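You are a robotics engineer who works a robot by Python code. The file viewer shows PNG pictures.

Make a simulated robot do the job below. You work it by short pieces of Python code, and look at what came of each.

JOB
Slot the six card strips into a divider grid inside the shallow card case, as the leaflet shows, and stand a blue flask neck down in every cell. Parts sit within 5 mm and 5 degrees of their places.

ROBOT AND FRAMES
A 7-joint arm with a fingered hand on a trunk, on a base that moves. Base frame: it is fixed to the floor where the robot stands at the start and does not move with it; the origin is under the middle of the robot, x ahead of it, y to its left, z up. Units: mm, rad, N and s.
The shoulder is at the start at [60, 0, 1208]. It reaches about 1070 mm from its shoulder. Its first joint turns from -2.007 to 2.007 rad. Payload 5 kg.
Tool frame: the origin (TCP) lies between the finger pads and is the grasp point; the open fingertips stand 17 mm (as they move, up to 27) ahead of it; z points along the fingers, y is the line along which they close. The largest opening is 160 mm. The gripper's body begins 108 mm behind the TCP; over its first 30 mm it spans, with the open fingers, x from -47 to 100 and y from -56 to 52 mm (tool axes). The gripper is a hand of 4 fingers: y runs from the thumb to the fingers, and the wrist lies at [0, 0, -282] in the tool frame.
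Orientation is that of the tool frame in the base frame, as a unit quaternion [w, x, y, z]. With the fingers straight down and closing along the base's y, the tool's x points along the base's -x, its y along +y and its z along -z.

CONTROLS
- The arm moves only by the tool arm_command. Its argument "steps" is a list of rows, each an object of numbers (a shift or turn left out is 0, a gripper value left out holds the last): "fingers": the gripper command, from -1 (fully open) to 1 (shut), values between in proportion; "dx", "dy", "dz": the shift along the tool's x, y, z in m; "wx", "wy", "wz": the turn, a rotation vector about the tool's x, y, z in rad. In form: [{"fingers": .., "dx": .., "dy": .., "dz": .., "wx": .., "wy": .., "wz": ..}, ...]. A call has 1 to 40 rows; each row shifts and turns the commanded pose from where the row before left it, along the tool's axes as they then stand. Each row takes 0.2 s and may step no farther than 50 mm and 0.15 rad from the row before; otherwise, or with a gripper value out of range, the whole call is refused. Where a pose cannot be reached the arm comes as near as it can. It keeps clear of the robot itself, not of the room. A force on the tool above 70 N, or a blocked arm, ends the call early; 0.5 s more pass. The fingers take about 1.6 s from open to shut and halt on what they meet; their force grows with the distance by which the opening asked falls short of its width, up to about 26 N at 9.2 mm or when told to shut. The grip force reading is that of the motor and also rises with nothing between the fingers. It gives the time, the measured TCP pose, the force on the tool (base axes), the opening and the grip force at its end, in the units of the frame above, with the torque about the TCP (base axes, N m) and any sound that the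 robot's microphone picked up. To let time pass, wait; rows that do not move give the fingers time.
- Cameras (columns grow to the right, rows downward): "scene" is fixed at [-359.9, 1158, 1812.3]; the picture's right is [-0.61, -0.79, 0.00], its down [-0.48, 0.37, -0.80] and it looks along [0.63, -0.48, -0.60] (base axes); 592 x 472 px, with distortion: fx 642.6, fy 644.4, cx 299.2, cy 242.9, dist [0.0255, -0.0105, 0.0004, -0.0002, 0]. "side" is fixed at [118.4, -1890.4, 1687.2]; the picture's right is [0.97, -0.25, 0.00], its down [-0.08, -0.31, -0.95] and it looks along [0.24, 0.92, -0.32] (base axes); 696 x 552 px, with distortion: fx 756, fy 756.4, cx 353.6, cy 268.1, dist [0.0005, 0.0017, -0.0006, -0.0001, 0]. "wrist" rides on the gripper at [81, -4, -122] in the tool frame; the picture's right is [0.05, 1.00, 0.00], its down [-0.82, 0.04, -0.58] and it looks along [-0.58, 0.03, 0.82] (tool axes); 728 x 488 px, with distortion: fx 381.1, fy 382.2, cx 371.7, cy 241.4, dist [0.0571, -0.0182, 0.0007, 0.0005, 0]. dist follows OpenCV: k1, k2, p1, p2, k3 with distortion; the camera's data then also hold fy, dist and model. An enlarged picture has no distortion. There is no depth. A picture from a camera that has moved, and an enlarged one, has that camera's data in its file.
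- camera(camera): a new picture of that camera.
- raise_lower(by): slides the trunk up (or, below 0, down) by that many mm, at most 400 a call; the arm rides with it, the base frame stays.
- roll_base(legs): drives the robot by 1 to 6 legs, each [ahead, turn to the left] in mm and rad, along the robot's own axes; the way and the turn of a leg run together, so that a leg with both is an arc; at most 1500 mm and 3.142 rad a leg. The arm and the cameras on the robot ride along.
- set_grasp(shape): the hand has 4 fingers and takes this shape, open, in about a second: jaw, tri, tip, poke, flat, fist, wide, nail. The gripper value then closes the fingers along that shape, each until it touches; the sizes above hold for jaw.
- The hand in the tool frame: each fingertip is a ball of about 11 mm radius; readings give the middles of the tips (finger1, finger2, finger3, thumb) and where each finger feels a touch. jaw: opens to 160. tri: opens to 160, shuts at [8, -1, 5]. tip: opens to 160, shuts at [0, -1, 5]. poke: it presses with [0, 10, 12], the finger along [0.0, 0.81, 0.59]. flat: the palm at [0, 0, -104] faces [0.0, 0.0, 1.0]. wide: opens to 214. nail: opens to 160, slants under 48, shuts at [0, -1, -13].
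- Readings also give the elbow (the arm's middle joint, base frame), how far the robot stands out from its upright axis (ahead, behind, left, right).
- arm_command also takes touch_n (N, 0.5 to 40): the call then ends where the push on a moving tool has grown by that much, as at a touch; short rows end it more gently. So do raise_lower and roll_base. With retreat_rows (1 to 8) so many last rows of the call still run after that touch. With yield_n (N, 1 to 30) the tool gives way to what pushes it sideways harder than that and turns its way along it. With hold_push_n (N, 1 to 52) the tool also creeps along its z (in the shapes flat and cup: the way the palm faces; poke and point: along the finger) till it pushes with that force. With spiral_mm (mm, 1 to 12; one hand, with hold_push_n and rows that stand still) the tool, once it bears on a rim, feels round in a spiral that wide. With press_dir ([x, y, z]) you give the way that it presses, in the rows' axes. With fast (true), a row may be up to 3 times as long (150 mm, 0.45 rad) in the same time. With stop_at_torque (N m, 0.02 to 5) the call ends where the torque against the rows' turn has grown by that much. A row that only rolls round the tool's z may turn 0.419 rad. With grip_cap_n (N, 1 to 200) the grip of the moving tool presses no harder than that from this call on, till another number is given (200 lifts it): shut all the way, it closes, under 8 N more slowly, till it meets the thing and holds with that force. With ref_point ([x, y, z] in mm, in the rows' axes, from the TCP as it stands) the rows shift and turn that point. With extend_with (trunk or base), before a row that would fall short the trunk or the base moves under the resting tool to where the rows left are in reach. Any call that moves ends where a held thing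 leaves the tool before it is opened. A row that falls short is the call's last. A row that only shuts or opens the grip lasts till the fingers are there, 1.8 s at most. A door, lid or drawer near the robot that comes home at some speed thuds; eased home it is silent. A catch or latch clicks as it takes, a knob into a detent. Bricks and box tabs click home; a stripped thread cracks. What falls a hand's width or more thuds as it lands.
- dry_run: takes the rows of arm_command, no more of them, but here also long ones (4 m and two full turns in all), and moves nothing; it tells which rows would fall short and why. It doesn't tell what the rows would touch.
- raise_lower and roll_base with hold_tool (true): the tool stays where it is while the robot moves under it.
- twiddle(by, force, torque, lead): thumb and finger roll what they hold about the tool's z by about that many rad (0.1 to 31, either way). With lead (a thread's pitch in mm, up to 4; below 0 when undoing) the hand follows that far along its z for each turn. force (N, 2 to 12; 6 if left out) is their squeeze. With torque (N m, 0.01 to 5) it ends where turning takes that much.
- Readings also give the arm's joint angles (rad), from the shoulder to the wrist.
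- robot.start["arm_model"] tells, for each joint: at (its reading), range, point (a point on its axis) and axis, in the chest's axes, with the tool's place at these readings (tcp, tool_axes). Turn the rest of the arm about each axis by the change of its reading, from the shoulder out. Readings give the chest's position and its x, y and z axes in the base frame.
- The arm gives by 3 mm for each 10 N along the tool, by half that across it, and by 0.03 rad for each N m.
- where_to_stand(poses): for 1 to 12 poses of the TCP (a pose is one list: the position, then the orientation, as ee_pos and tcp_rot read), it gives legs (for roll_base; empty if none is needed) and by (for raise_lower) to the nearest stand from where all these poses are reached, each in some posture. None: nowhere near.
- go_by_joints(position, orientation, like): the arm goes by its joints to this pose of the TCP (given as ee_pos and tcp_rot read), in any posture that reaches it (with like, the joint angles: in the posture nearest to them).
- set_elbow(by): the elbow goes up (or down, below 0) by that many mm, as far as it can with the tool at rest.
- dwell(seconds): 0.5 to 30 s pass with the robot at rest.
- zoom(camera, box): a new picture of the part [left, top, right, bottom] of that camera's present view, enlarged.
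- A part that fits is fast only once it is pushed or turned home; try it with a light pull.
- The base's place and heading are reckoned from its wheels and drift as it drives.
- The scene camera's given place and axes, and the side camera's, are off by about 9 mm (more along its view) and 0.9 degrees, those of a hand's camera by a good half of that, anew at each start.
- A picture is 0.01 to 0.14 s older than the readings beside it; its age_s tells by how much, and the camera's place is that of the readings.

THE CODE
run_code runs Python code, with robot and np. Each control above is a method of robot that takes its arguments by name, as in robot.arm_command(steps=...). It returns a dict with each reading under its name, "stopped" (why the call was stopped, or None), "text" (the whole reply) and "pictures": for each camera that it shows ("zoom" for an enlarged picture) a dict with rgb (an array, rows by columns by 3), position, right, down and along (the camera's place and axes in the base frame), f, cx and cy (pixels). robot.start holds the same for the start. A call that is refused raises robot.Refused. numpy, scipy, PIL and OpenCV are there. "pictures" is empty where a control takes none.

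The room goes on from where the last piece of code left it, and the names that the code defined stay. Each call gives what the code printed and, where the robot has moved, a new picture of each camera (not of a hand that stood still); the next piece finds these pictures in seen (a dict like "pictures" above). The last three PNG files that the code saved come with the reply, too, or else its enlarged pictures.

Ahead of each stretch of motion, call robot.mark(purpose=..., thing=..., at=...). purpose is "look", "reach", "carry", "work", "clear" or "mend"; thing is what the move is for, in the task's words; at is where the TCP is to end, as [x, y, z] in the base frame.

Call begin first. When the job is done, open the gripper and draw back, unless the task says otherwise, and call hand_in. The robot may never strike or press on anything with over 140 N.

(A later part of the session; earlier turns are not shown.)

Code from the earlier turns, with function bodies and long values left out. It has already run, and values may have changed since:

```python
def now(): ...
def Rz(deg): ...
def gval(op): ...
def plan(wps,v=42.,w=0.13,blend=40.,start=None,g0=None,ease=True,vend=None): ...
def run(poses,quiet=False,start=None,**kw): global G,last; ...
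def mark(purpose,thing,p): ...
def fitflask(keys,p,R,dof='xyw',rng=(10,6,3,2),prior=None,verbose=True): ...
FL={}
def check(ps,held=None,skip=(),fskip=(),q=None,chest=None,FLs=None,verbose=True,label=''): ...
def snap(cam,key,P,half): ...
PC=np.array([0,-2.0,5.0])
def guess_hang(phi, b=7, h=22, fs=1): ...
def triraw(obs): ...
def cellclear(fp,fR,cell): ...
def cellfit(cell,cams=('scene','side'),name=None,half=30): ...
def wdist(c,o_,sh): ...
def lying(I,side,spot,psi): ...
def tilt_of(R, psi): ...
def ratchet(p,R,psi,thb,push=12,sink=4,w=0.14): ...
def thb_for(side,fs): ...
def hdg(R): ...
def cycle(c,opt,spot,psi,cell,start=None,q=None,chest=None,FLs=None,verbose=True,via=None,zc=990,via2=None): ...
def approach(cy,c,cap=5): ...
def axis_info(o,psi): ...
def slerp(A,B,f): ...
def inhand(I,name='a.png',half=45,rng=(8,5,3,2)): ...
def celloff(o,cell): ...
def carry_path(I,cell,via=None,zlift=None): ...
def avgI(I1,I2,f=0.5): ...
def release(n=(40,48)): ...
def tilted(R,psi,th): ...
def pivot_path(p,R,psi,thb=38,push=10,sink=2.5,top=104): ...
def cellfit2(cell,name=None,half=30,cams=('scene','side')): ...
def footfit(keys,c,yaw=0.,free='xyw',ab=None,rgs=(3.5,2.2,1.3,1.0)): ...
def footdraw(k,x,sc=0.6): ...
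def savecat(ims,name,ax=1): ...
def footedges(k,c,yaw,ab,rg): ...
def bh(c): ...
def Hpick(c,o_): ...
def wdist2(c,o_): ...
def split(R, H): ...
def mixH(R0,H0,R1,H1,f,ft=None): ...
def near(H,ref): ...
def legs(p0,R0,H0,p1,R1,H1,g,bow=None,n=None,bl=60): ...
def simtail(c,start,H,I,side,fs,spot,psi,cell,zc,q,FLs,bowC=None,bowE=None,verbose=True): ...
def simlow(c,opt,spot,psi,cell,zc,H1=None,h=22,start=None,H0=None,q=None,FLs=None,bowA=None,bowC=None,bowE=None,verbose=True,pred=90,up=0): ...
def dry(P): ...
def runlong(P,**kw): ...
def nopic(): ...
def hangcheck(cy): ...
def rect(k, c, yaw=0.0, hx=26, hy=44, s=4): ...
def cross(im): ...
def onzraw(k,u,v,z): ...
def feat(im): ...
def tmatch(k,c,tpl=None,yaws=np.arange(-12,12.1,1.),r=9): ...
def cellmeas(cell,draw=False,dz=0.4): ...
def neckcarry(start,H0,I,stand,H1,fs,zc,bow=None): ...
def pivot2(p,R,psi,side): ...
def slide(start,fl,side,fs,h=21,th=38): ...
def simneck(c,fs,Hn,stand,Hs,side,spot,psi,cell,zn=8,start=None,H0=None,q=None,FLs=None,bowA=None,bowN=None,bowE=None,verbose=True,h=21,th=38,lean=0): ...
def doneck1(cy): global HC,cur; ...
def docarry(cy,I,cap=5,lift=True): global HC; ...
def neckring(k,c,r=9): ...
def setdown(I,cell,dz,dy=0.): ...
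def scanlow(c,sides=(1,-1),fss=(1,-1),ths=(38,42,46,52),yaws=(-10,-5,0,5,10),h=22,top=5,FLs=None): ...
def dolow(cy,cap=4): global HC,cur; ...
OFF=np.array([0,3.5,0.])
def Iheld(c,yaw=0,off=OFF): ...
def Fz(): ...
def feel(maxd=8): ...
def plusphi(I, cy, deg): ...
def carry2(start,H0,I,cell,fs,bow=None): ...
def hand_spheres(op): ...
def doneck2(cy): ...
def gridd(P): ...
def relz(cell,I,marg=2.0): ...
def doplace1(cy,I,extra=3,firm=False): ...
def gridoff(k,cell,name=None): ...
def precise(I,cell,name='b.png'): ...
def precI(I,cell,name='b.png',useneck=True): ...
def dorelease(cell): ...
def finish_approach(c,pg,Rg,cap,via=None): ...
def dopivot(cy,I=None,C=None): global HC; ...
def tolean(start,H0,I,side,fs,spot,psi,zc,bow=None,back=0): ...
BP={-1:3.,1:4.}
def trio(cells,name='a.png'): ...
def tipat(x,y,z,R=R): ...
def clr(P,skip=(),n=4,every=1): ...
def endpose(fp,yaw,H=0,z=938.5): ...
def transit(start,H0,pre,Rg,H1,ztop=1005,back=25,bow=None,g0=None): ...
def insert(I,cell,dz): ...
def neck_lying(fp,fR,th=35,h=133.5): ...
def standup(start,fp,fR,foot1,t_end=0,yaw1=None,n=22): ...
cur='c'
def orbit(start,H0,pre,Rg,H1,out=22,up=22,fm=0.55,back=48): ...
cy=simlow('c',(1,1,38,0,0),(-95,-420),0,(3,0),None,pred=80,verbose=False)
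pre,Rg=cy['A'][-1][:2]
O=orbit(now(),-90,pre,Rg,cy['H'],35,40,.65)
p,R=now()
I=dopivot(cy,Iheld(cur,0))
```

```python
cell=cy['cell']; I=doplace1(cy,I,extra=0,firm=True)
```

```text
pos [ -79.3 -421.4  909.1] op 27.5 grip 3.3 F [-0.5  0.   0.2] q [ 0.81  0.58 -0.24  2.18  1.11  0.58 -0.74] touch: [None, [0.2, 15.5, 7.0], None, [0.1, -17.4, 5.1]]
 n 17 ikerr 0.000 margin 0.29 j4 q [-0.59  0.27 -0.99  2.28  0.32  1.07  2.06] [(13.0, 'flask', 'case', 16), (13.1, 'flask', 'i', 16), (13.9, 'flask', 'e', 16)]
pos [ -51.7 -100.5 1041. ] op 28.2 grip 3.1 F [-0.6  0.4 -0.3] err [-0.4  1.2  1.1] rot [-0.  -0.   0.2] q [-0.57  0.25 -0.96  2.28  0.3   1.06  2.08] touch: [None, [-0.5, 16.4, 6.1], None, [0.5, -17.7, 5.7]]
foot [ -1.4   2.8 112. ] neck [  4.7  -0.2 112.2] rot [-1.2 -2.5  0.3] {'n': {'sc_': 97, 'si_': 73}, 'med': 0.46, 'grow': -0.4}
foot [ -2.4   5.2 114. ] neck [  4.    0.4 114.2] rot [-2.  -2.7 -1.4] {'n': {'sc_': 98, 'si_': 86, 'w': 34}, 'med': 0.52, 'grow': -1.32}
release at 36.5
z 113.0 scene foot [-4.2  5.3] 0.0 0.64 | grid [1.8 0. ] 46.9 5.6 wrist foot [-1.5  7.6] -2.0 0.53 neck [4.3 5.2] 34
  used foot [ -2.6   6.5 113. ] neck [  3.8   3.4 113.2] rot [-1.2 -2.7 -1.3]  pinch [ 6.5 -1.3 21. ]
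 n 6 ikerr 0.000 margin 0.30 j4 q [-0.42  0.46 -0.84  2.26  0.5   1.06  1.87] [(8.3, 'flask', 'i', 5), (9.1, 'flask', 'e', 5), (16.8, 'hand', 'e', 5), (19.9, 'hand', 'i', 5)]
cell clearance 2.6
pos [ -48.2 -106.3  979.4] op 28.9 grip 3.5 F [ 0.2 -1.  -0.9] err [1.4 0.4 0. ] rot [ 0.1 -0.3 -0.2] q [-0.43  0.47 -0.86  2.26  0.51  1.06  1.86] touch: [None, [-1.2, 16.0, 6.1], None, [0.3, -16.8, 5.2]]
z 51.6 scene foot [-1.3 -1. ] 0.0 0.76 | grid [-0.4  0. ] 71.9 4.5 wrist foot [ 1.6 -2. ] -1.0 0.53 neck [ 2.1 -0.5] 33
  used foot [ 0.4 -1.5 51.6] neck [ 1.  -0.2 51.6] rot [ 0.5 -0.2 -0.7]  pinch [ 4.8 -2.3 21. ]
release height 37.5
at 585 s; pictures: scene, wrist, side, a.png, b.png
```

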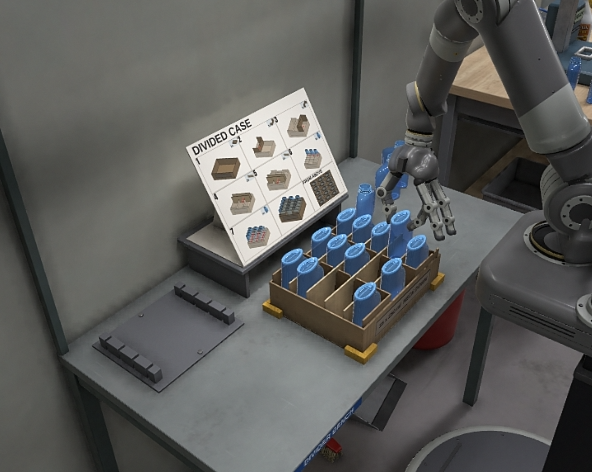

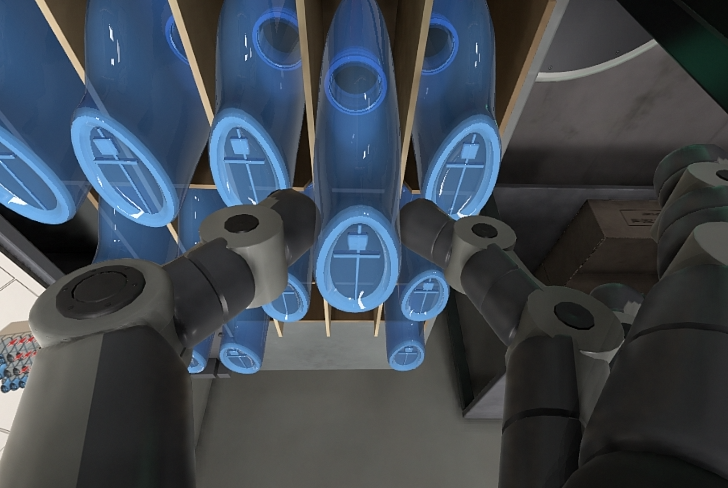

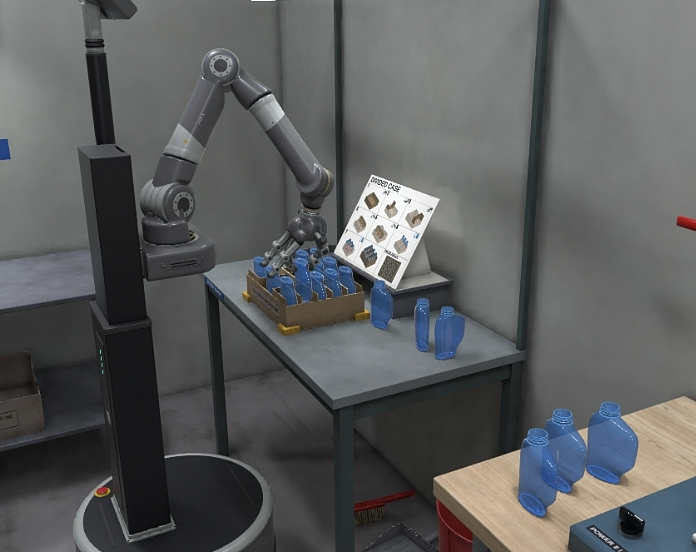

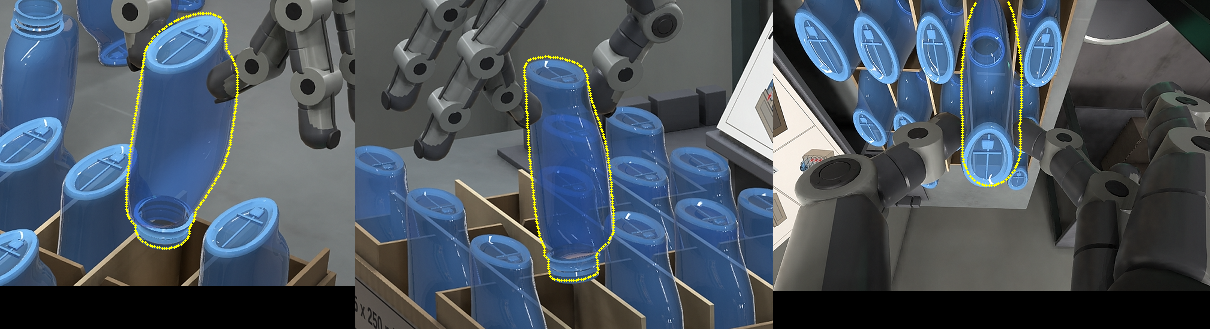

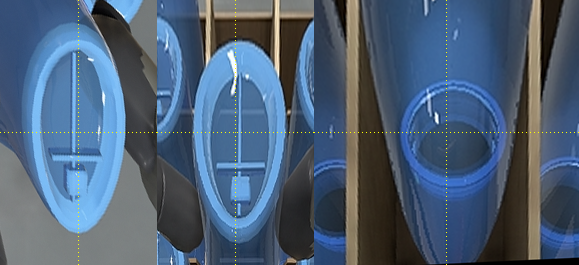

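```python
setdown(I,cell,37.0,dy=-0.7); dorelease(cell)
```

```text
pos [ -49.4 -105.9  966.6] op 28.9 grip 3.3 F [-0.1 -0.7  0.4] err [-0.8 -0.3  1.7] rot [0.1 0.4 0.1] q [-0.41  0.5  -0.83  2.26  0.54  1.04  1.83] touch: [None, [0.5, 15.9, 6.3], None, [0.0, -17.4, 5.6]]
pos [ -49.4 -105.9  966.7] op 45.8 grip 0.0 F [-0.3  0.1 -0.3] err [0.  0.  0.1] rot [ 0.1 -0.1  0.1] q [-0.41  0.5  -0.83  2.26  0.54  1.04  1.83]
cell (3, 0) off [-2.   0.3] yaw 1.0 score 0.74
   wrist [ 0.3 -0.3] 0.0 0.57 neck [0. 0.] 30 grid [0.6 5.2] 101.8 3.0
at 588 s; pictures: scene, wrist, side, a.png
```

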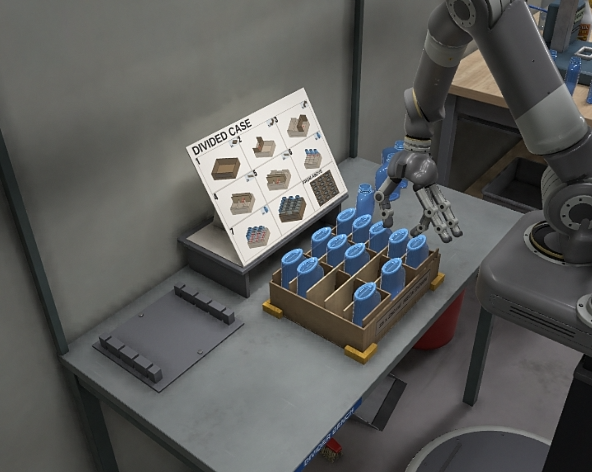

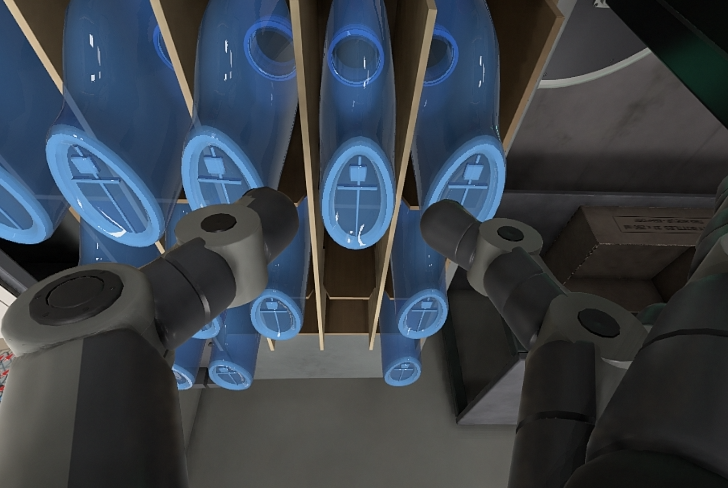

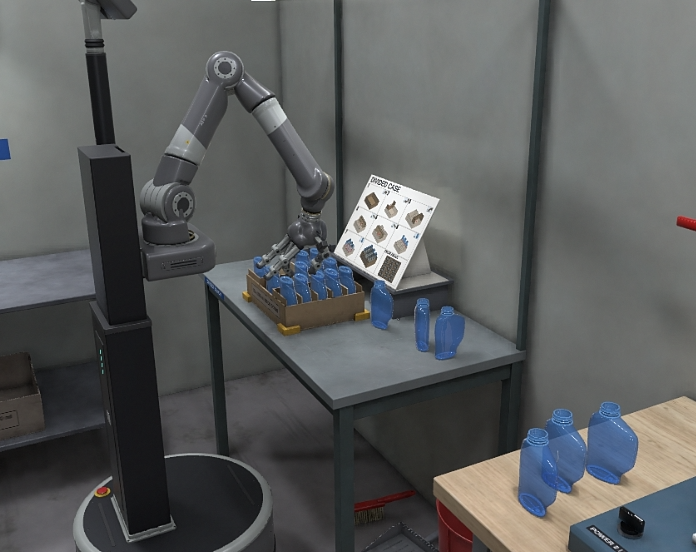

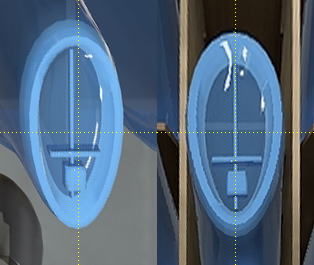

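```python
print(BP)
for args in [(-1,69,(-40,-350),80,1,(-42,-348),-100,(2,2)),(1,-111,(-40,-350),-90,1,(-42,-348),-90,(3,1)),(-1,69,(-20,-370),110,1,(-22,-368),-70,(2,2))]:
    print(args); fs,Hn,stand,Hs,side,spot,psi,cl=args
    c_=simneck('b',fs,Hn,stand,Hs,side,spot,psi,cl,zn=10,th=38,h=22,bowA=(0,0,12))
nopic()
```

```text
{-1: 3.0, 1: 6.0}
(-1, 69, (-40, -350), 80, 1, (-42, -348), -100, (2, 2))
A n 22 ikerr 0.000 margin 0.31 j4 q [ 0.47  0.95 -0.18  1.13 -0.18  1.27 -0.64] [(18.1, 'hand', 'e', 0), (21.1, 'hand', 'b', 21), (22.4, 'hand', 'i', 0)]
B n 3 ikerr 0.000 margin 1.10 j4 q [ 0.48  0.99 -0.18  1.14 -0.16  1.21 -0.62] []
N n 13 ikerr 0.000 margin 0.54 j4 q [ 0.55  0.53 -0.13  2.03 -0.06  0.69 -0.76] [(22.7, 'hand', 'a', 3)]
S n 10 ikerr 0.000 margin 0.40 j4 q [-0.38  1.08 -0.71  2.1  -0.27  0.23  0.29] [(-2.1, 'hand', 'case', 7), (3.2, 'hand', 'table', 9), (13.6, 'hand', 'e', 7), (23.5, 'hand', 'c', 7)]
  own flask [np.float64(4.8), np.float64(4.9), np.float64(3.6), np.float64(2.8), np.float64(4.4), np.float64(2.4), np.float64(2.7), np.float64(2.7), np.float64(-3.2)]
C n 13 ikerr 0.000 margin 0.44 j4 q [ 1.22  1.    0.41  1.68 -0.19  1.07 -1.1 ] [(4.5, 'hand', 'table', 0), (7.6, 'hand', 'case', 0), (22.2, 'hand', 'e', 0)]
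D n 16 ikerr 0.000 margin 0.42 j4 q [ 0.01  0.65 -0.51  2.15 -0.44  0.38 -0.01] []
  swing (99, '')
E n 18 ikerr 0.000 margin 0.40 j4 q [-0.13  0.27  0.2   2.1  -0.16  0.87  0.05] [(13.0, 'flask', 'case', 17), (14.0, 'flask', 'l', 17), (19.1, 'flask', 'e', 9), (19.7, 'flask', 'c', 9)]
F dz 38 n 6 ikerr 0.000 margin 0.43 j4 q [-0.14  0.41  0.19  2.14 -0.12  0.65  0.12] [(2.5, 'hand', 'n', 5), (15.0, 'hand', 'l', 5)]
(1, -111, (-40, -350), -90, 1, (-42, -348), -90, (3, 1))
A n 12 ikerr 0.000 margin 0.31 j4 q [ 0.13  1.11 -0.89  1.15  0.41  1.46  2.11] [(17.6, 'hand', 'e', 0), (21.1, 'hand', 'b', 11), (21.8, 'hand', 'i', 0)]
B n 3 ikerr 0.000 margin 0.88 j7 q [ 0.14  1.15 -0.88  1.16  0.46  1.41  2.12] []
N n 13 ikerr 0.000 margin 0.53 j4 q [-0.04  0.71 -0.85  2.04  0.56  0.89  1.6 ] []
S n 10 ikerr 0.000 margin 0.30 j4 q [-0.45  1.11 -0.77  2.2   1.06  0.01  2.11] [(3.2, 'hand', 'table', 9)]
  own flask [np.float64(4.8), np.float64(4.9), np.float64(3.6), np.float64(2.8), np.float64(4.4), np.float64(2.4), np.float64(2.7), np.float64(2.7), np.float64(-3.2)]
C n 13 ikerr 0.000 margin 0.35 j4 q [ 0.59  1.02 -0.39  1.62  0.35  1.41  1.34] [(4.5, 'hand', 'table', 0)]
D n 16 ikerr 0.000 margin 0.36 j4 q [-0.31  0.81 -0.91  2.21  0.76  0.34  1.9 ] []
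  swing (99, '')
E n 16 ikerr 0.000 margin 0.25 j4 q [-1.31  0.39 -1.37  2.32  0.39  1.01  2.37] [(12.3, 'flask', 'k', 15), (13.0, 'flask', 'case', 15), (13.2, 'flask', 'g', 15), (21.6, 'flask', 'c', 9)]
F dz 36 n 6 ikerr 0.000 margin 0.20 j4 q [-1.04  0.53 -1.08  2.36  0.69  0.86  2.19] [(12.7, 'hand', 'k', 5), (16.8, 'hand', 'g', 5)]
(-1, 69, (-20, -370), 110, 1, (-22, -368), -70, (2, 2))
A n 22 ikerr 0.000 margin 0.31 j4 q [ 0.47  0.95 -0.18  1.13 -0.18  1.27 -0.64] [(18.1, 'hand', 'e', 0), (21.1, 'hand', 'b', 21), (22.4, 'hand', 'i', 0)]
B n 3 ikerr 0.000 margin 1.10 j4 q [ 0.48  0.99 -0.18  1.14 -0.16  1.21 -0.62] []
N n 12 ikerr 0.000 margin 0.63 j4 q [ 0.66  0.57 -0.01  1.94 -0.19  0.74 -1.21] []
S n 10 ikerr 0.000 margin 0.23 j4 q [-0.33  1.08 -0.73  2.28  0.06 -0.38 -0.21] [(3.2, 'hand', 'table', 9), (24.0, 'hand', 'case', 6)]
  own flask [np.float64(4.8), np.float64(4.9), np.float64(3.6), np.float64(2.8), np.float64(4.4), np.float64(2.4), np.float64(2.7), np.float64(2.7), np.float64(-3.2)]
C n 13 ikerr 0.000 margin 0.28 j4 q [ 1.05  1.12  0.4   1.37 -0.54  1.45 -1.46] [(4.5, 'hand', 'table', 0)]
D n 16 ikerr 0.000 margin 0.37 j4 q [ 0.18  0.6  -0.41  2.2  -0.67  0.1  -0.22] []
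  swing (89, 'edge')
E n 19 ikerr 0.000 margin 0.38 j4 q [ 0.19  0.3   0.57  2.1  -0.32  0.87  0.2 ] [(13.0, 'flask', 'case', 18), (14.0, 'flask', 'l', 18), (19.1, 'flask', 'e', 10), (23.1, 'flask', 'g', 13)]
F dz 38 n 6 ikerr 0.000 margin 0.43 j4 q [ 0.12  0.46  0.5   2.14 -0.38  0.66  0.34] [(2.5, 'hand', 'n', 5), (15.0, 'hand', 'l', 5)]
at 588 s; pictures: a.png
```

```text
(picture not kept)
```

```python
cy=simneck('b',-1,69,(-25,-390),92,1,(-35,-335),-88,(2,2),zn=10,th=38,h=22,bowA=(0,0,12))
nopic()
```

```text
A n 22 ikerr 0.000 margin 0.31 j4 q [ 0.47  0.95 -0.18  1.13 -0.18  1.27 -0.64] [(18.1, 'hand', 'e', 0), (21.1, 'hand', 'b', 21), (22.4, 'hand', 'i', 0)]
B n 3 ikerr 0.000 margin 1.10 j4 q [ 0.48  0.99 -0.18  1.14 -0.16  1.21 -0.62] []
N n 12 ikerr 0.000 margin 0.66 j4 q [ 0.64  0.59 -0.08  1.91 -0.12  0.76 -0.99] [(21.7, 'hand', 'a', 3)]
S n 10 ikerr 0.000 margin 0.38 j4 q [-0.33  1.11 -0.76  2.13 -0.15 -0.02  0.08] [(3.2, 'hand', 'table', 9)]
  own flask [np.float64(4.8), np.float64(4.9), np.float64(3.6), np.float64(2.8), np.float64(4.4), np.float64(2.4), np.float64(2.7), np.float64(2.7), np.float64(-3.2)]
C n 13 ikerr 0.000 margin 0.42 j4 q [ 1.13  1.02  0.4   1.61 -0.29  1.18 -1.21] [(4.5, 'hand', 'table', 0)]
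D n 16 ikerr 0.000 margin 0.36 j4 q [-0.02  0.62 -0.52  2.2  -0.47  0.26 -0.09] []
  swing (94, 'd')
E n 18 ikerr 0.000 margin 0.37 j4 q [-0.09  0.27  0.25  2.1  -0.18  0.87  0.07] [(13.0, 'flask', 'case', 17), (14.0, 'flask', 'l', 17), (18.9, 'flask', 'e', 9), (20.3, 'flask', 'c', 9)]
F dz 38 n 6 ikerr 0.000 margin 0.43 j4 q [-0.11  0.42  0.23  2.14 -0.16  0.65  0.15] [(2.5, 'hand', 'n', 5), (15.0, 'hand', 'l', 5)]
at 588 s; pictures: a.png
```

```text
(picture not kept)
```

```python
doneck1(cy)
```

```text
pos [ 171.2 -435.1  971.7] op 47.4 grip 0.0 F [-0.1 -0.3 -0.9] err [-1.2 -1.6  0.1] rot [-0.2 -0.2 -0.3] q [ 0.47  0.94 -0.18  1.14 -0.18  1.26 -0.63]
neck [ 166.4 -430.9  940.1] off [-4.2  1.9] (0.16, 72) free z [ 166.5 -430.7  940.5]
shift [ 3.3 -4.1  0.1]
pos [ 169.7 -428.1  938.5] op 44.9 grip 0.1 F [-0.2  0.4  0.1] err [-0.2  1.   0. ] rot [-0.1  0.6  0.1] q [ 0.47  0.98 -0.18  1.15 -0.17  1.21 -0.61]
pos [ 169.7 -428.2  938.9] op 26.8 grip 4.8 F [ 0.2 -0.   0. ] q [ 0.47  0.98 -0.18  1.15 -0.17  1.21 -0.61] touch: [None, [-1.2, 16.2, 6.5], None, [-1.9, -14.6, 4.0]]
 n 12 ikerr 0.000 margin 0.65 j4 q [ 0.63  0.58 -0.09  1.91 -0.13  0.76 -0.98] [(23.5, 'hand', 'a', 3)]
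pos [ -25.7 -391.1  938.7] op 27.3 grip 4.7 F [ 0.1 -1.6  1.2] err [ 0.1 -1.1  0.3] rot [-0.  -0.3  0.3] q [ 0.64  0.58 -0.08  1.91 -0.13  0.75 -0.99] touch: [None, [-2.1, 15.9, 5.4], None, [-1.2, -14.8, 4.0]]
fixed [-2.7 -9.2  1. ] [-1.3  1.   2.5] {'n': {'sc_': 95, 'si_': 111}, 'med': 0.41, 'grow': -1.2} all [-2.7 -8.2  1.3] [-1.4  0.8  3.5]
at 598 s; pictures: scene, wrist, side, a.png
```

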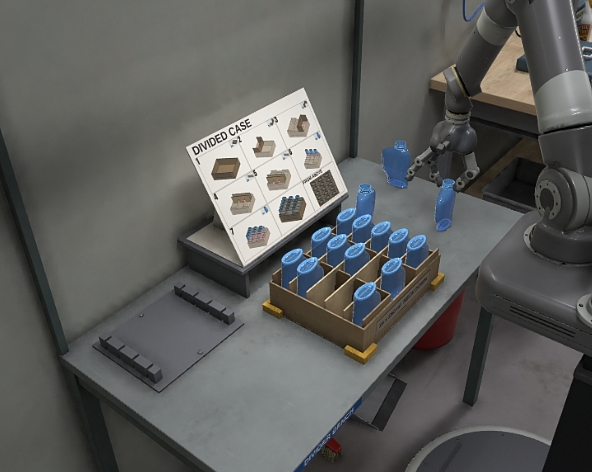

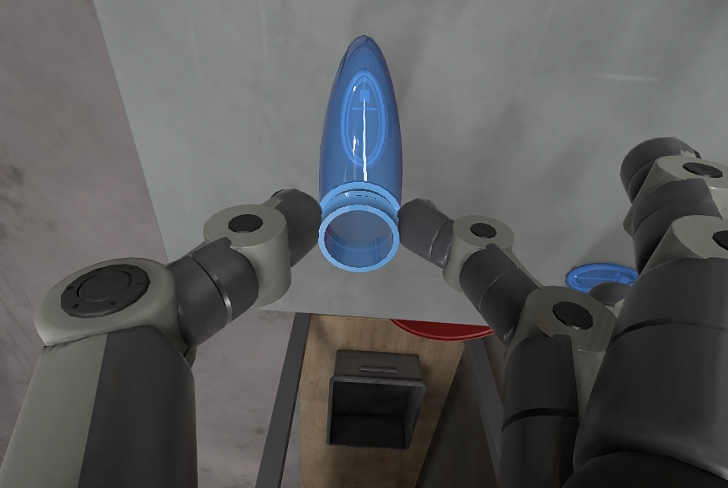

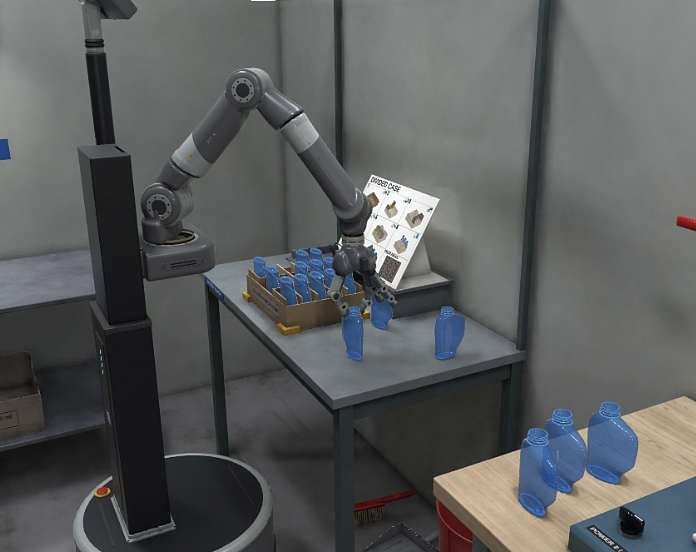

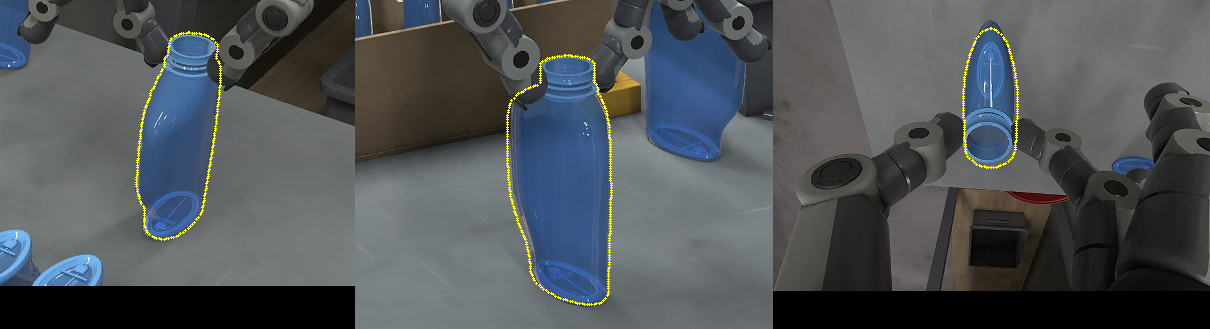

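```python
FL[cur]=(FL[cur][0]+[-0.5,-3.0,0],Rz(2)@FL[cur][1])
doneck2(cy); I=dopivot(cy,Iheld(cur,off=0))
```

```text
pos [ -21.7 -385.3  826.8] op 48.6 grip 0.1 F [-0.2  1.   0.3] err [ 1.5 -0.3  0.8] rot [-0.1 -0.2 -0.1] q [-0.33  1.11 -0.77  2.14 -0.27 -0.06  0.2 ]
pos [ -22.1 -385.4  826.5] op 29.4 grip 4.5 F [0.4 0.3 0. ] q [-0.34  1.11 -0.77  2.14 -0.27 -0.06  0.2 ] touch: [None, [0.0, 15.8, 7.7], None, [-1.5, -17.5, 3.7]]
pinch [ 5.5 -1.1 22.5]
 n 13 ikerr 0.000 margin 0.41 j4 q [ 1.19  1.04  0.48  1.62 -0.38  1.17 -1.14] [(15.2, 'hand', 'table', 0)]
pos [ -33.2 -337.8  846. ] op 28.4 grip 4.1 F [ 0.4 -0.5  2.1] err [-0.3 -0.1  0.8] rot [ 0.1 -0.  -0.2] q [ 1.1   1.01  0.35  1.62 -0.24  1.17 -1.24] touch: [None, [0.3, 15.6, 5.7], None, [-1.1, -16.7, 5.1]]
pos [ -31.4 -350.   910.5] op 28.3 grip 2.3 F [ 0.2 -0.6 -0.4] err [ 1.4  1.  -0.1] rot [-0.1  0.  -0. ] q [-0.01  0.62 -0.5   2.21 -0.53  0.26 -0.03] touch: [None, [-0.1, 15.0, 7.5], None, [1.1, -17.4, 4.4]]
flask [ -31.6 -338.   918. ] moved [ 2.3 -5.2 -0.5] [-0.8  0.6 -3.1] {'n': {'sc_': 60, 'si_': 101}, 'med': 0.38, 'grow': -0.36}
guess 15 phi 15.8 out-of-plane -2.4 yaw -1.9 pinch [ 3.1  1.3 18.4]
flask tilt 140.7 hand tilt 24.1 phi 15.3 oop -1.5 yaw -1.4 pinch [ 1.7 -0.4 17.7] low 800.2
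at 610 s; pictures: scene, wrist, side, a.png
```

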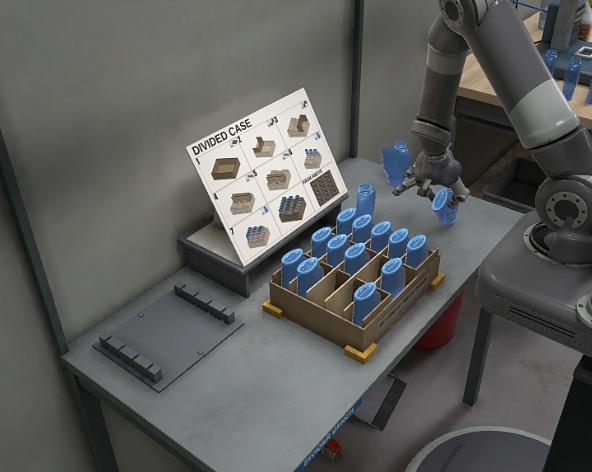

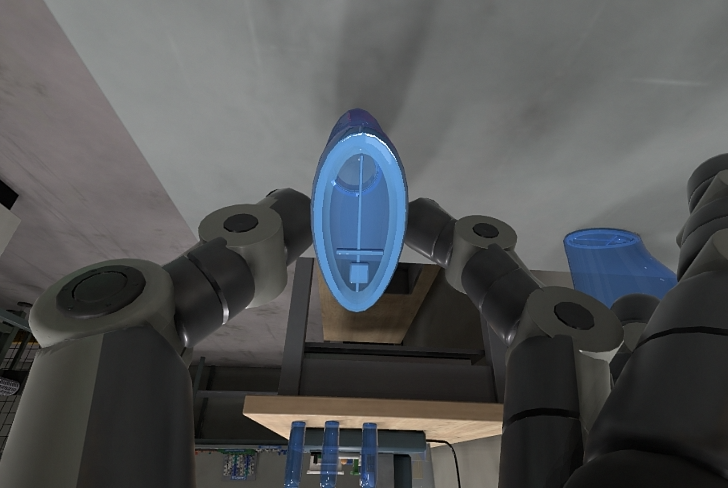

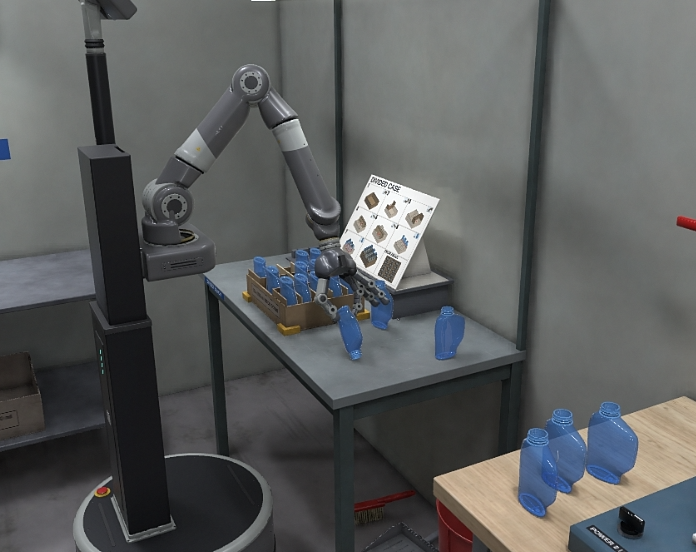

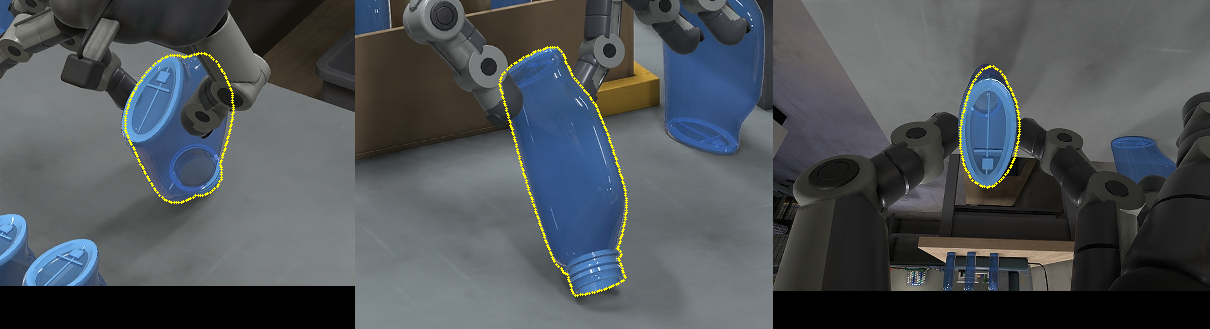

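```python
cell=cy['cell']; I=(I[0]+now()[1].T@np.array([0,3.5,0]),I[1]); I=doplace1(cy,I,extra=0,firm=True)
```

```text
pos [ -31.2 -350.1  910.2] op 29.0 grip 3.3 F [-0.1  0.2  0.4] q [-0.01  0.62 -0.5   2.21 -0.53  0.26 -0.02] touch: [None, [0.2, 16.4, 6.3], None, [0.4, -17.5, 5.4]]
 n 18 ikerr 0.000 margin 0.37 j4 q [ 0.14  0.26  0.4   2.15  0.04  0.79 -0.17] [(13.0, 'flask', 'case', 17), (14.0, 'flask', 'l', 17), (18.7, 'flask', 'e', 9), (21.3, 'flask', 'c', 10)]
pos [  -0.2  113.6 1042. ] op 28.3 grip 2.8 F [-0.1 -0.6 -0.4] err [-2.9  0.3  0.1] rot [0.1 0.1 0.3] q [ 0.04  0.25  0.29  2.16  0.09  0.8  -0.22] touch: [None, [0.2, 17.9, 6.6], None, [1.1, -16.9, 4.9]]
foot [ -0.2  -0.4 112.2] neck [ -1.5  -2.4 112.2] rot [-0.8  0.5 -1.4] {'n': {'sc_': 47, 'si_': 95}, 'med': 0.29, 'grow': 0.12}
foot [ -0.3  -0.3 112.2] neck [ -1.6  -2.4 112.3] rot [-0.9  0.5 -1.3] {'n': {'sc_': 48, 'si_': 95, 'w': 21}, 'med': 0.32, 'grow': 0.09}
release at 35.5
z 112.2 scene foot [-1.3 -0. ] 3.0 0.83 | grid [-2.8  0. ] 71.6 2.6 wrist foot [0.4 0.4] 2.0 0.67 neck [-2.1 -1.5] 15
  used foot [ -0.2   0.2 112.2] neck [ -2.5  -1.9 112.3] rot [-0.8  1.   2.3]  pinch [ 3.9  2.1 19.2]
 n 6 ikerr 0.000 margin 0.35 j4 q [ 0.05  0.36  0.29  2.22  0.2   0.58 -0.21] [(9.8, 'flask', 'l', 5), (14.9, 'flask', 'g', 5), (16.5, 'hand', 'n', 5), (20.6, 'hand', 'l', 5)]
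cell clearance 2.6
pos [ -0.4 113.3 980.6] op 29.4 grip 3.0 F [-0.3  0.2  0.1] err [-0.4 -0.3  0.4] rot [-0.1 -0.1 -0.1] q [ 0.04  0.36  0.29  2.22  0.2   0.57 -0.21] touch: [None, [-0.4, 17.1, 5.9], None, [1.1, -16.9, 5.4]]
z 50.9 scene foot [-1.4 -1. ] 0.0 0.85 | grid [-2.  -0.2] 94.8 9.8 wrist foot [ 0.6 -1. ] 0.0 0.68 neck [ 1.8 -0.3] 11
  used foot [-0.1 -1.  50.9] neck [ 0.9 -0.5 50.9] rot [ 0.2 -0.4 -0.2]  pinch [ 3.3  2.5 19.2]
release height 36.5
at 616 s; pictures: scene, wrist, side, a.png, b.png
```

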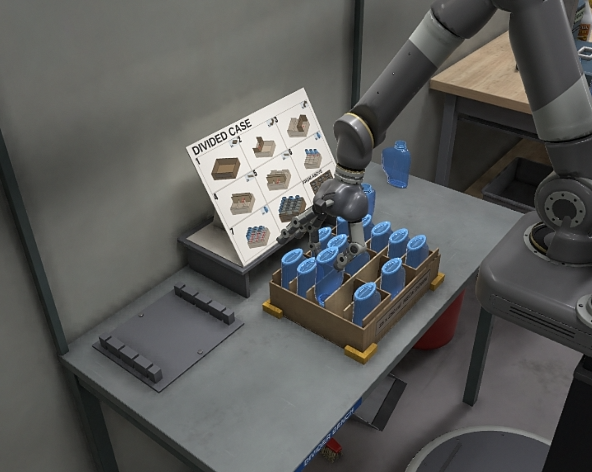

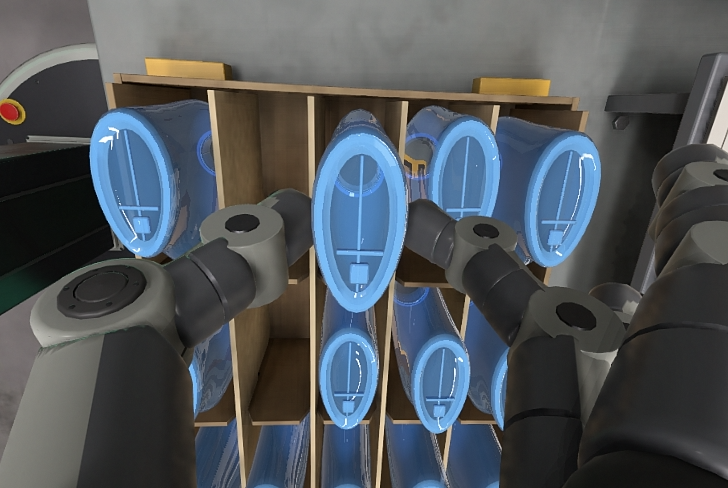

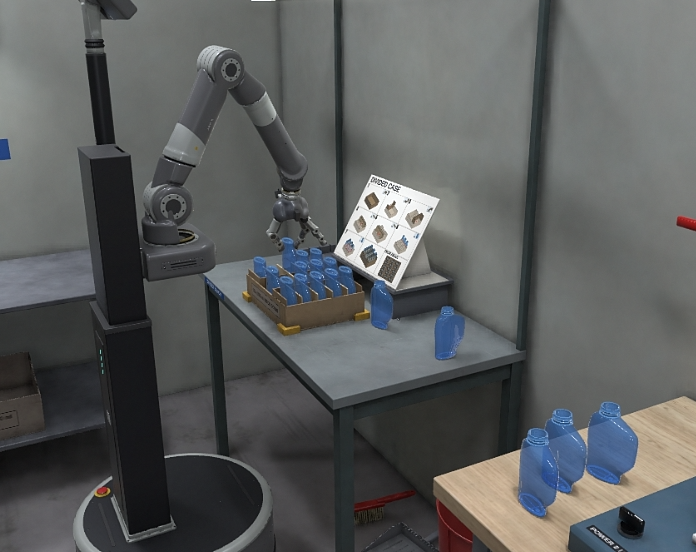

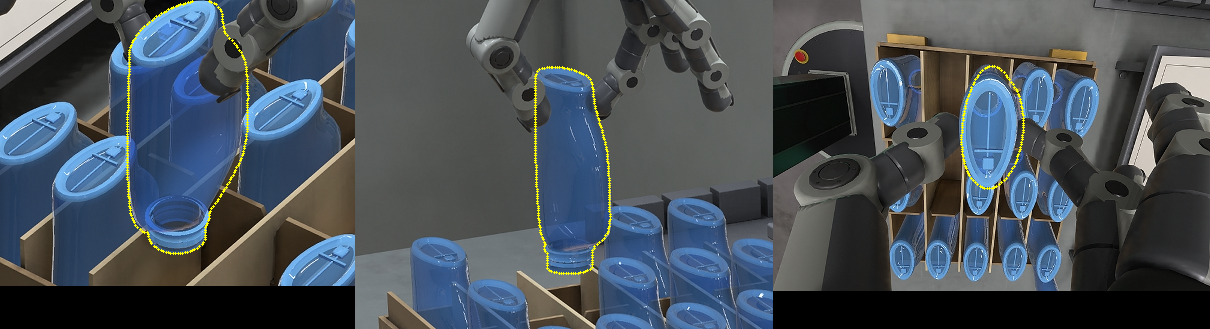

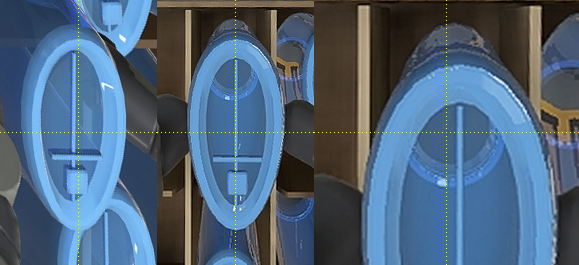

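```python
setdown(I,cell,36.0,dy=-2.2); dorelease(cell)
```

```text
pos [ -0.3 112.1 965.6] op 29.4 grip 3.0 F [-0.5  0.6  0. ] err [ 0.   0.1 -0.1] rot [-0.1 -0.1 -0.1] q [ 0.04  0.4   0.29  2.21  0.2   0.54 -0.2 ] touch: [None, [0.0, 16.7, 5.6], None, [0.9, -16.8, 5.0]]
pos [ -0.2 112.1 965.5] op 46.7 grip 0.1 F [ 0.2 -0.4 -0.7] err [ 0.1 -0.  -0.1] rot [0. 0. 0.] q [ 0.04  0.4   0.28  2.21  0.2   0.54 -0.2 ]
cell (2, 2) off [-1.3  2.7] yaw 0.0 score 0.84
   wrist [0.3 2.7] 0.0 0.68 neck [0.  3.3] 18 grid [-1.6  1.4] 136.2 28.0
at 618 s; pictures: scene, wrist, side, a.png
```

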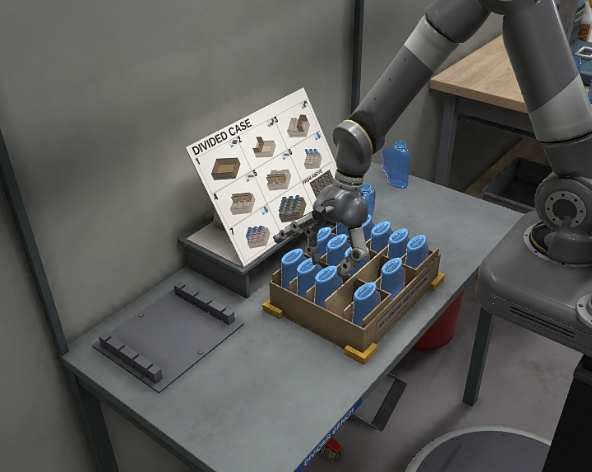

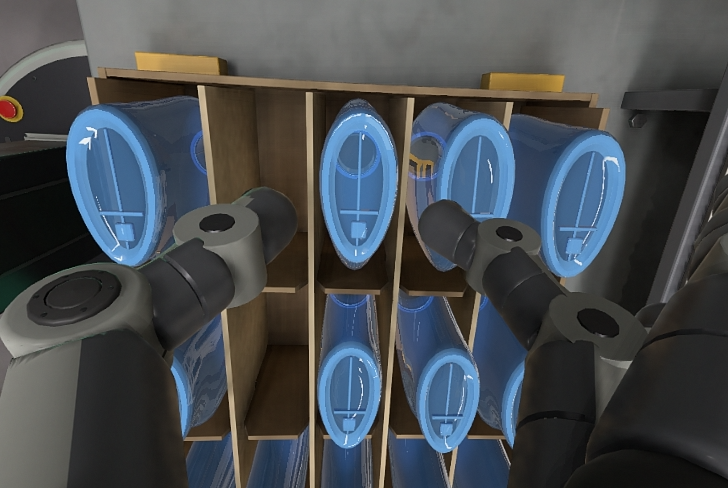

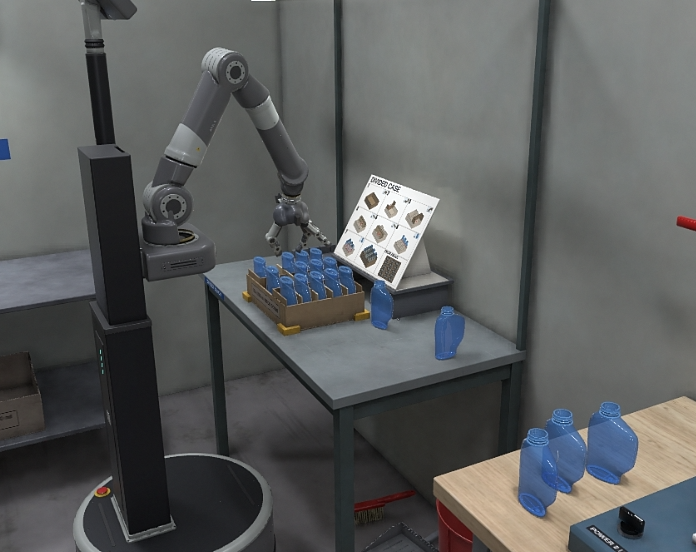

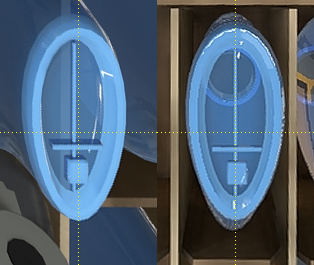

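```python
for c_ in ('scene','side'): snap(c_,c_[:2]+'_',FL['a'][0]+[0,0,70],40)
oa=fitflask(['sc_','si_'],*FL['a'],dof='xyw',rng=(5,3,2))
BP[-1]=-1.0
scanlow('a',top=4,yaws=(0,))
for spot,psi in [((-30,-440),0),((-10,-430),20),((20,-440),40)]:
    print(spot,psi); cy=simlow('a',(-1,-1,38,0,0),spot,psi,(3,2),None,h=22,pred=80,bowA=(0,0,10))
nopic()
```

```text
flask [ 195.7 -515.8  800.1] moved [0.2 0.  0. ] [0.  0.  1.5] {'n': {'sc_': 121, 'si_': 160}, 'med': 0.51, 'grow': 0.02}
a 97.1 d (-1, -1, 52, 0, 0) 1 639
a 97.1 d (-1, -1, 38, 0, 0) 1 656
a 97.0 d (-1, -1, 42, 0, 0) 1 649
a 96.9 d (-1, -1, 46, 0, 0) 1 644
(-30, -440) 0
A n 20 ikerr 0.000 margin 0.32 j4 q [ 0.92  0.95  0.06  1.56  1.05  0.57 -0.52] [(19.8, 'hand', 'a', 19), (19.9, 'hand', 'l', 0), (24.8, 'hand', 'b', 0)]
B n 6 ikerr 0.000 margin 1.02 j4 q [ 0.86  1.13  0.06  1.36  1.06  0.54 -0.47] [(10.5, 'hand', 'table', 5)]
C n 12 ikerr 0.000 margin 1.11 j4 q [ 0.22  1.18 -0.69  1.4   0.05  1.3   0.29] [(14.1, 'hand', 'table', 11)]
D n 15 ikerr 0.000 margin 0.55 j4 q [ 0.9   0.64 -0.04  2.02  0.9   0.48 -0.4 ] [(22.9, 'hand', 'table', 5)]
  swing (91, 'd')
E n 20 ikerr 0.000 margin 0.35 j4 q [-0.4   0.21  0.1   2.17 -0.41  0.95  0.35] [(13.0, 'flask', 'case', 19), (13.2, 'flask', 'f', 19), (14.3, 'flask', 'b', 19), (21.1, 'flask', 'c', 11)]
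F dz 38 n 4 ikerr 0.000 margin 0.36 j4 q [-0.41  0.37  0.08  2.21 -0.4   0.73  0.48] [(3.0, 'hand', 'l', 3), (15.5, 'hand', 'b', 3), (17.8, 'hand', 'f', 3), (20.0, 'hand', 'n', 3)]
(-10, -430) 20
A n 20 ikerr 0.000 margin 0.32 j4 q [ 0.92  0.95  0.06  1.56  1.05  0.57 -0.52] [(19.8, 'hand', 'a', 19), (19.9, 'hand', 'l', 0), (24.8, 'hand', 'b', 0)]
B n 6 ikerr 0.000 margin 1.02 j4 q [ 0.86  1.13  0.06  1.36  1.06  0.54 -0.47] [(10.5, 'hand', 'table', 5)]
C n 12 ikerr 0.000 margin 1.08 j4 q [ 0.13  1.14 -0.67  1.48  0.02  1.13  0.15] [(14.1, 'hand', 'table', 11)]
D n 15 ikerr 0.000 margin 0.67 j4 q [ 0.9   0.69 -0.02  1.9   0.65  0.67 -0.57] [(22.9, 'hand', 'table', 5)]
  swing (77, 'd')
E n 20 ikerr 0.000 margin 0.36 j4 q [-0.33  0.22  0.17  2.17 -0.43  0.96  0.37] [(13.0, 'flask', 'case', 19), (13.2, 'flask', 'f', 19), (14.3, 'flask', 'b', 19), (21.7, 'flask', 'c', 11)]
F dz 38 n 4 ikerr 0.000 margin 0.36 j4 q [-0.35  0.37  0.15  2.21 -0.44  0.74  0.51] [(3.0, 'hand', 'l', 3), (15.5, 'hand', 'b', 3), (17.8, 'hand', 'f', 3), (20.0, 'hand', 'n', 3)]
(20, -440) 40
A n 20 ikerr 0.000 margin 0.32 j4 q [ 0.92  0.95  0.06  1.56  1.05  0.57 -0.52] [(19.8, 'hand', 'a', 19), (19.9, 'hand', 'l', 0), (24.8, 'hand', 'b', 0)]
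B n 6 ikerr 0.000 margin 1.02 j4 q [ 0.86  1.13  0.06  1.36  1.06  0.54 -0.47] [(10.5, 'hand', 'table', 5)]
C n 13 ikerr 0.000 margin 1.06 j4 q [ 0.09  1.12 -0.65  1.5  -0.01  0.96 -0.03] [(14.1, 'hand', 'table', 12)]
D n 15 ikerr 0.000 margin 0.88 j4 q [ 0.87  0.79 -0.03  1.68  0.41  0.92 -0.75] [(22.9, 'hand', 'table', 5)]
  swing (52, 'd')
E n 20 ikerr 0.000 margin 0.38 j4 q [-0.31  0.22  0.19  2.17 -0.43  0.96  0.38] [(13.0, 'flask', 'case', 19), (13.2, 'flask', 'f', 19), (14.3, 'flask', 'b', 19), (21.1, 'flask', 'e', 11)]
F dz 38 n 4 ikerr 0.000 margin 0.36 j4 q [-0.34  0.37  0.16  2.21 -0.45  0.74  0.52] [(3.0, 'hand', 'l', 3), (15.5, 'hand', 'b', 3), (17.8, 'hand', 'f', 3), (20.0, 'hand', 'n', 3)]
at 618 s; pictures: a.png
```

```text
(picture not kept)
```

```python
FL['a']=(oa[0],Rz(0.7)@FL['a'][1]); BP[-1]=0.0
cy=simlow('a',(-1,-1,38,0,0),(-10,-440),15,(3,2),None,h=22,pred=80,bowA=(0,0,10),verbose=False); cy['purpose']='carry'
dolow(cy)
for c_ in ('scene','side'): snap(c_,c_[:2]+'_',FL['a'][0]+[0,0,70],40)
oa=fitflask(['sc_','si_'],*FL['a'],dof='xyw',rng=(5,3,2)); p,R=now(); print(((p+R@PC-oa[0])@oa[1]).round(1))
```

```text
pos [ 145.9 -518.3  887.6] op 48.6 grip 0.1 F [-1.  -0.8  0.2] err [ 2.4  0.7 -1.5] rot [0.3 0.2 0.2] q [ 0.93  0.96  0.07  1.54  1.    0.58 -0.49]
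flask [ 193.  -508.6  800.1] moved [-2.7  7.2  0. ] [ 0.   0.  -0.5] {'n': {'w': 60}, 'med': 0.4, 'grow': -0.35}
wrist offset [-2.7  7.2  0. ] in tool [-2.  -7.3 -1.5] {'n': {'w': 60}, 'med': 0.4, 'grow': -0.35}
pos [ 192.1 -512.4  825.6] op 46.7 grip 0.1 F [-0.   0.7 -1. ] err [-0.5 -0.3 -0.4] rot [-0.2 -0.3 -0.1] q [ 0.88  1.13  0.1   1.38  1.05  0.5  -0.48]
pos [ 191.8 -512.6  825.5] op 28.2 grip 4.6 F [ 1.7  0.1 -0.1] q [ 0.88  1.13  0.1   1.38  1.05  0.5  -0.48] touch: [None, [0.2, 16.8, 6.3], None, [-0.2, -16.9, 3.7]]
pinch [-0.9  1.8 21.5]
flask [ 195.7 -513.7  800.1] moved [0. 2. 0.] [ 0.   0.  -0.4] {'n': {'sc_': 91, 'si_': 82}, 'med': 0.4, 'grow': 0.18}
[-0.9  3.2 21.5]
at 625 s; pictures: scene, wrist, side, 980_zoom.png, 983_zoom.png, 984_zoom.png
```

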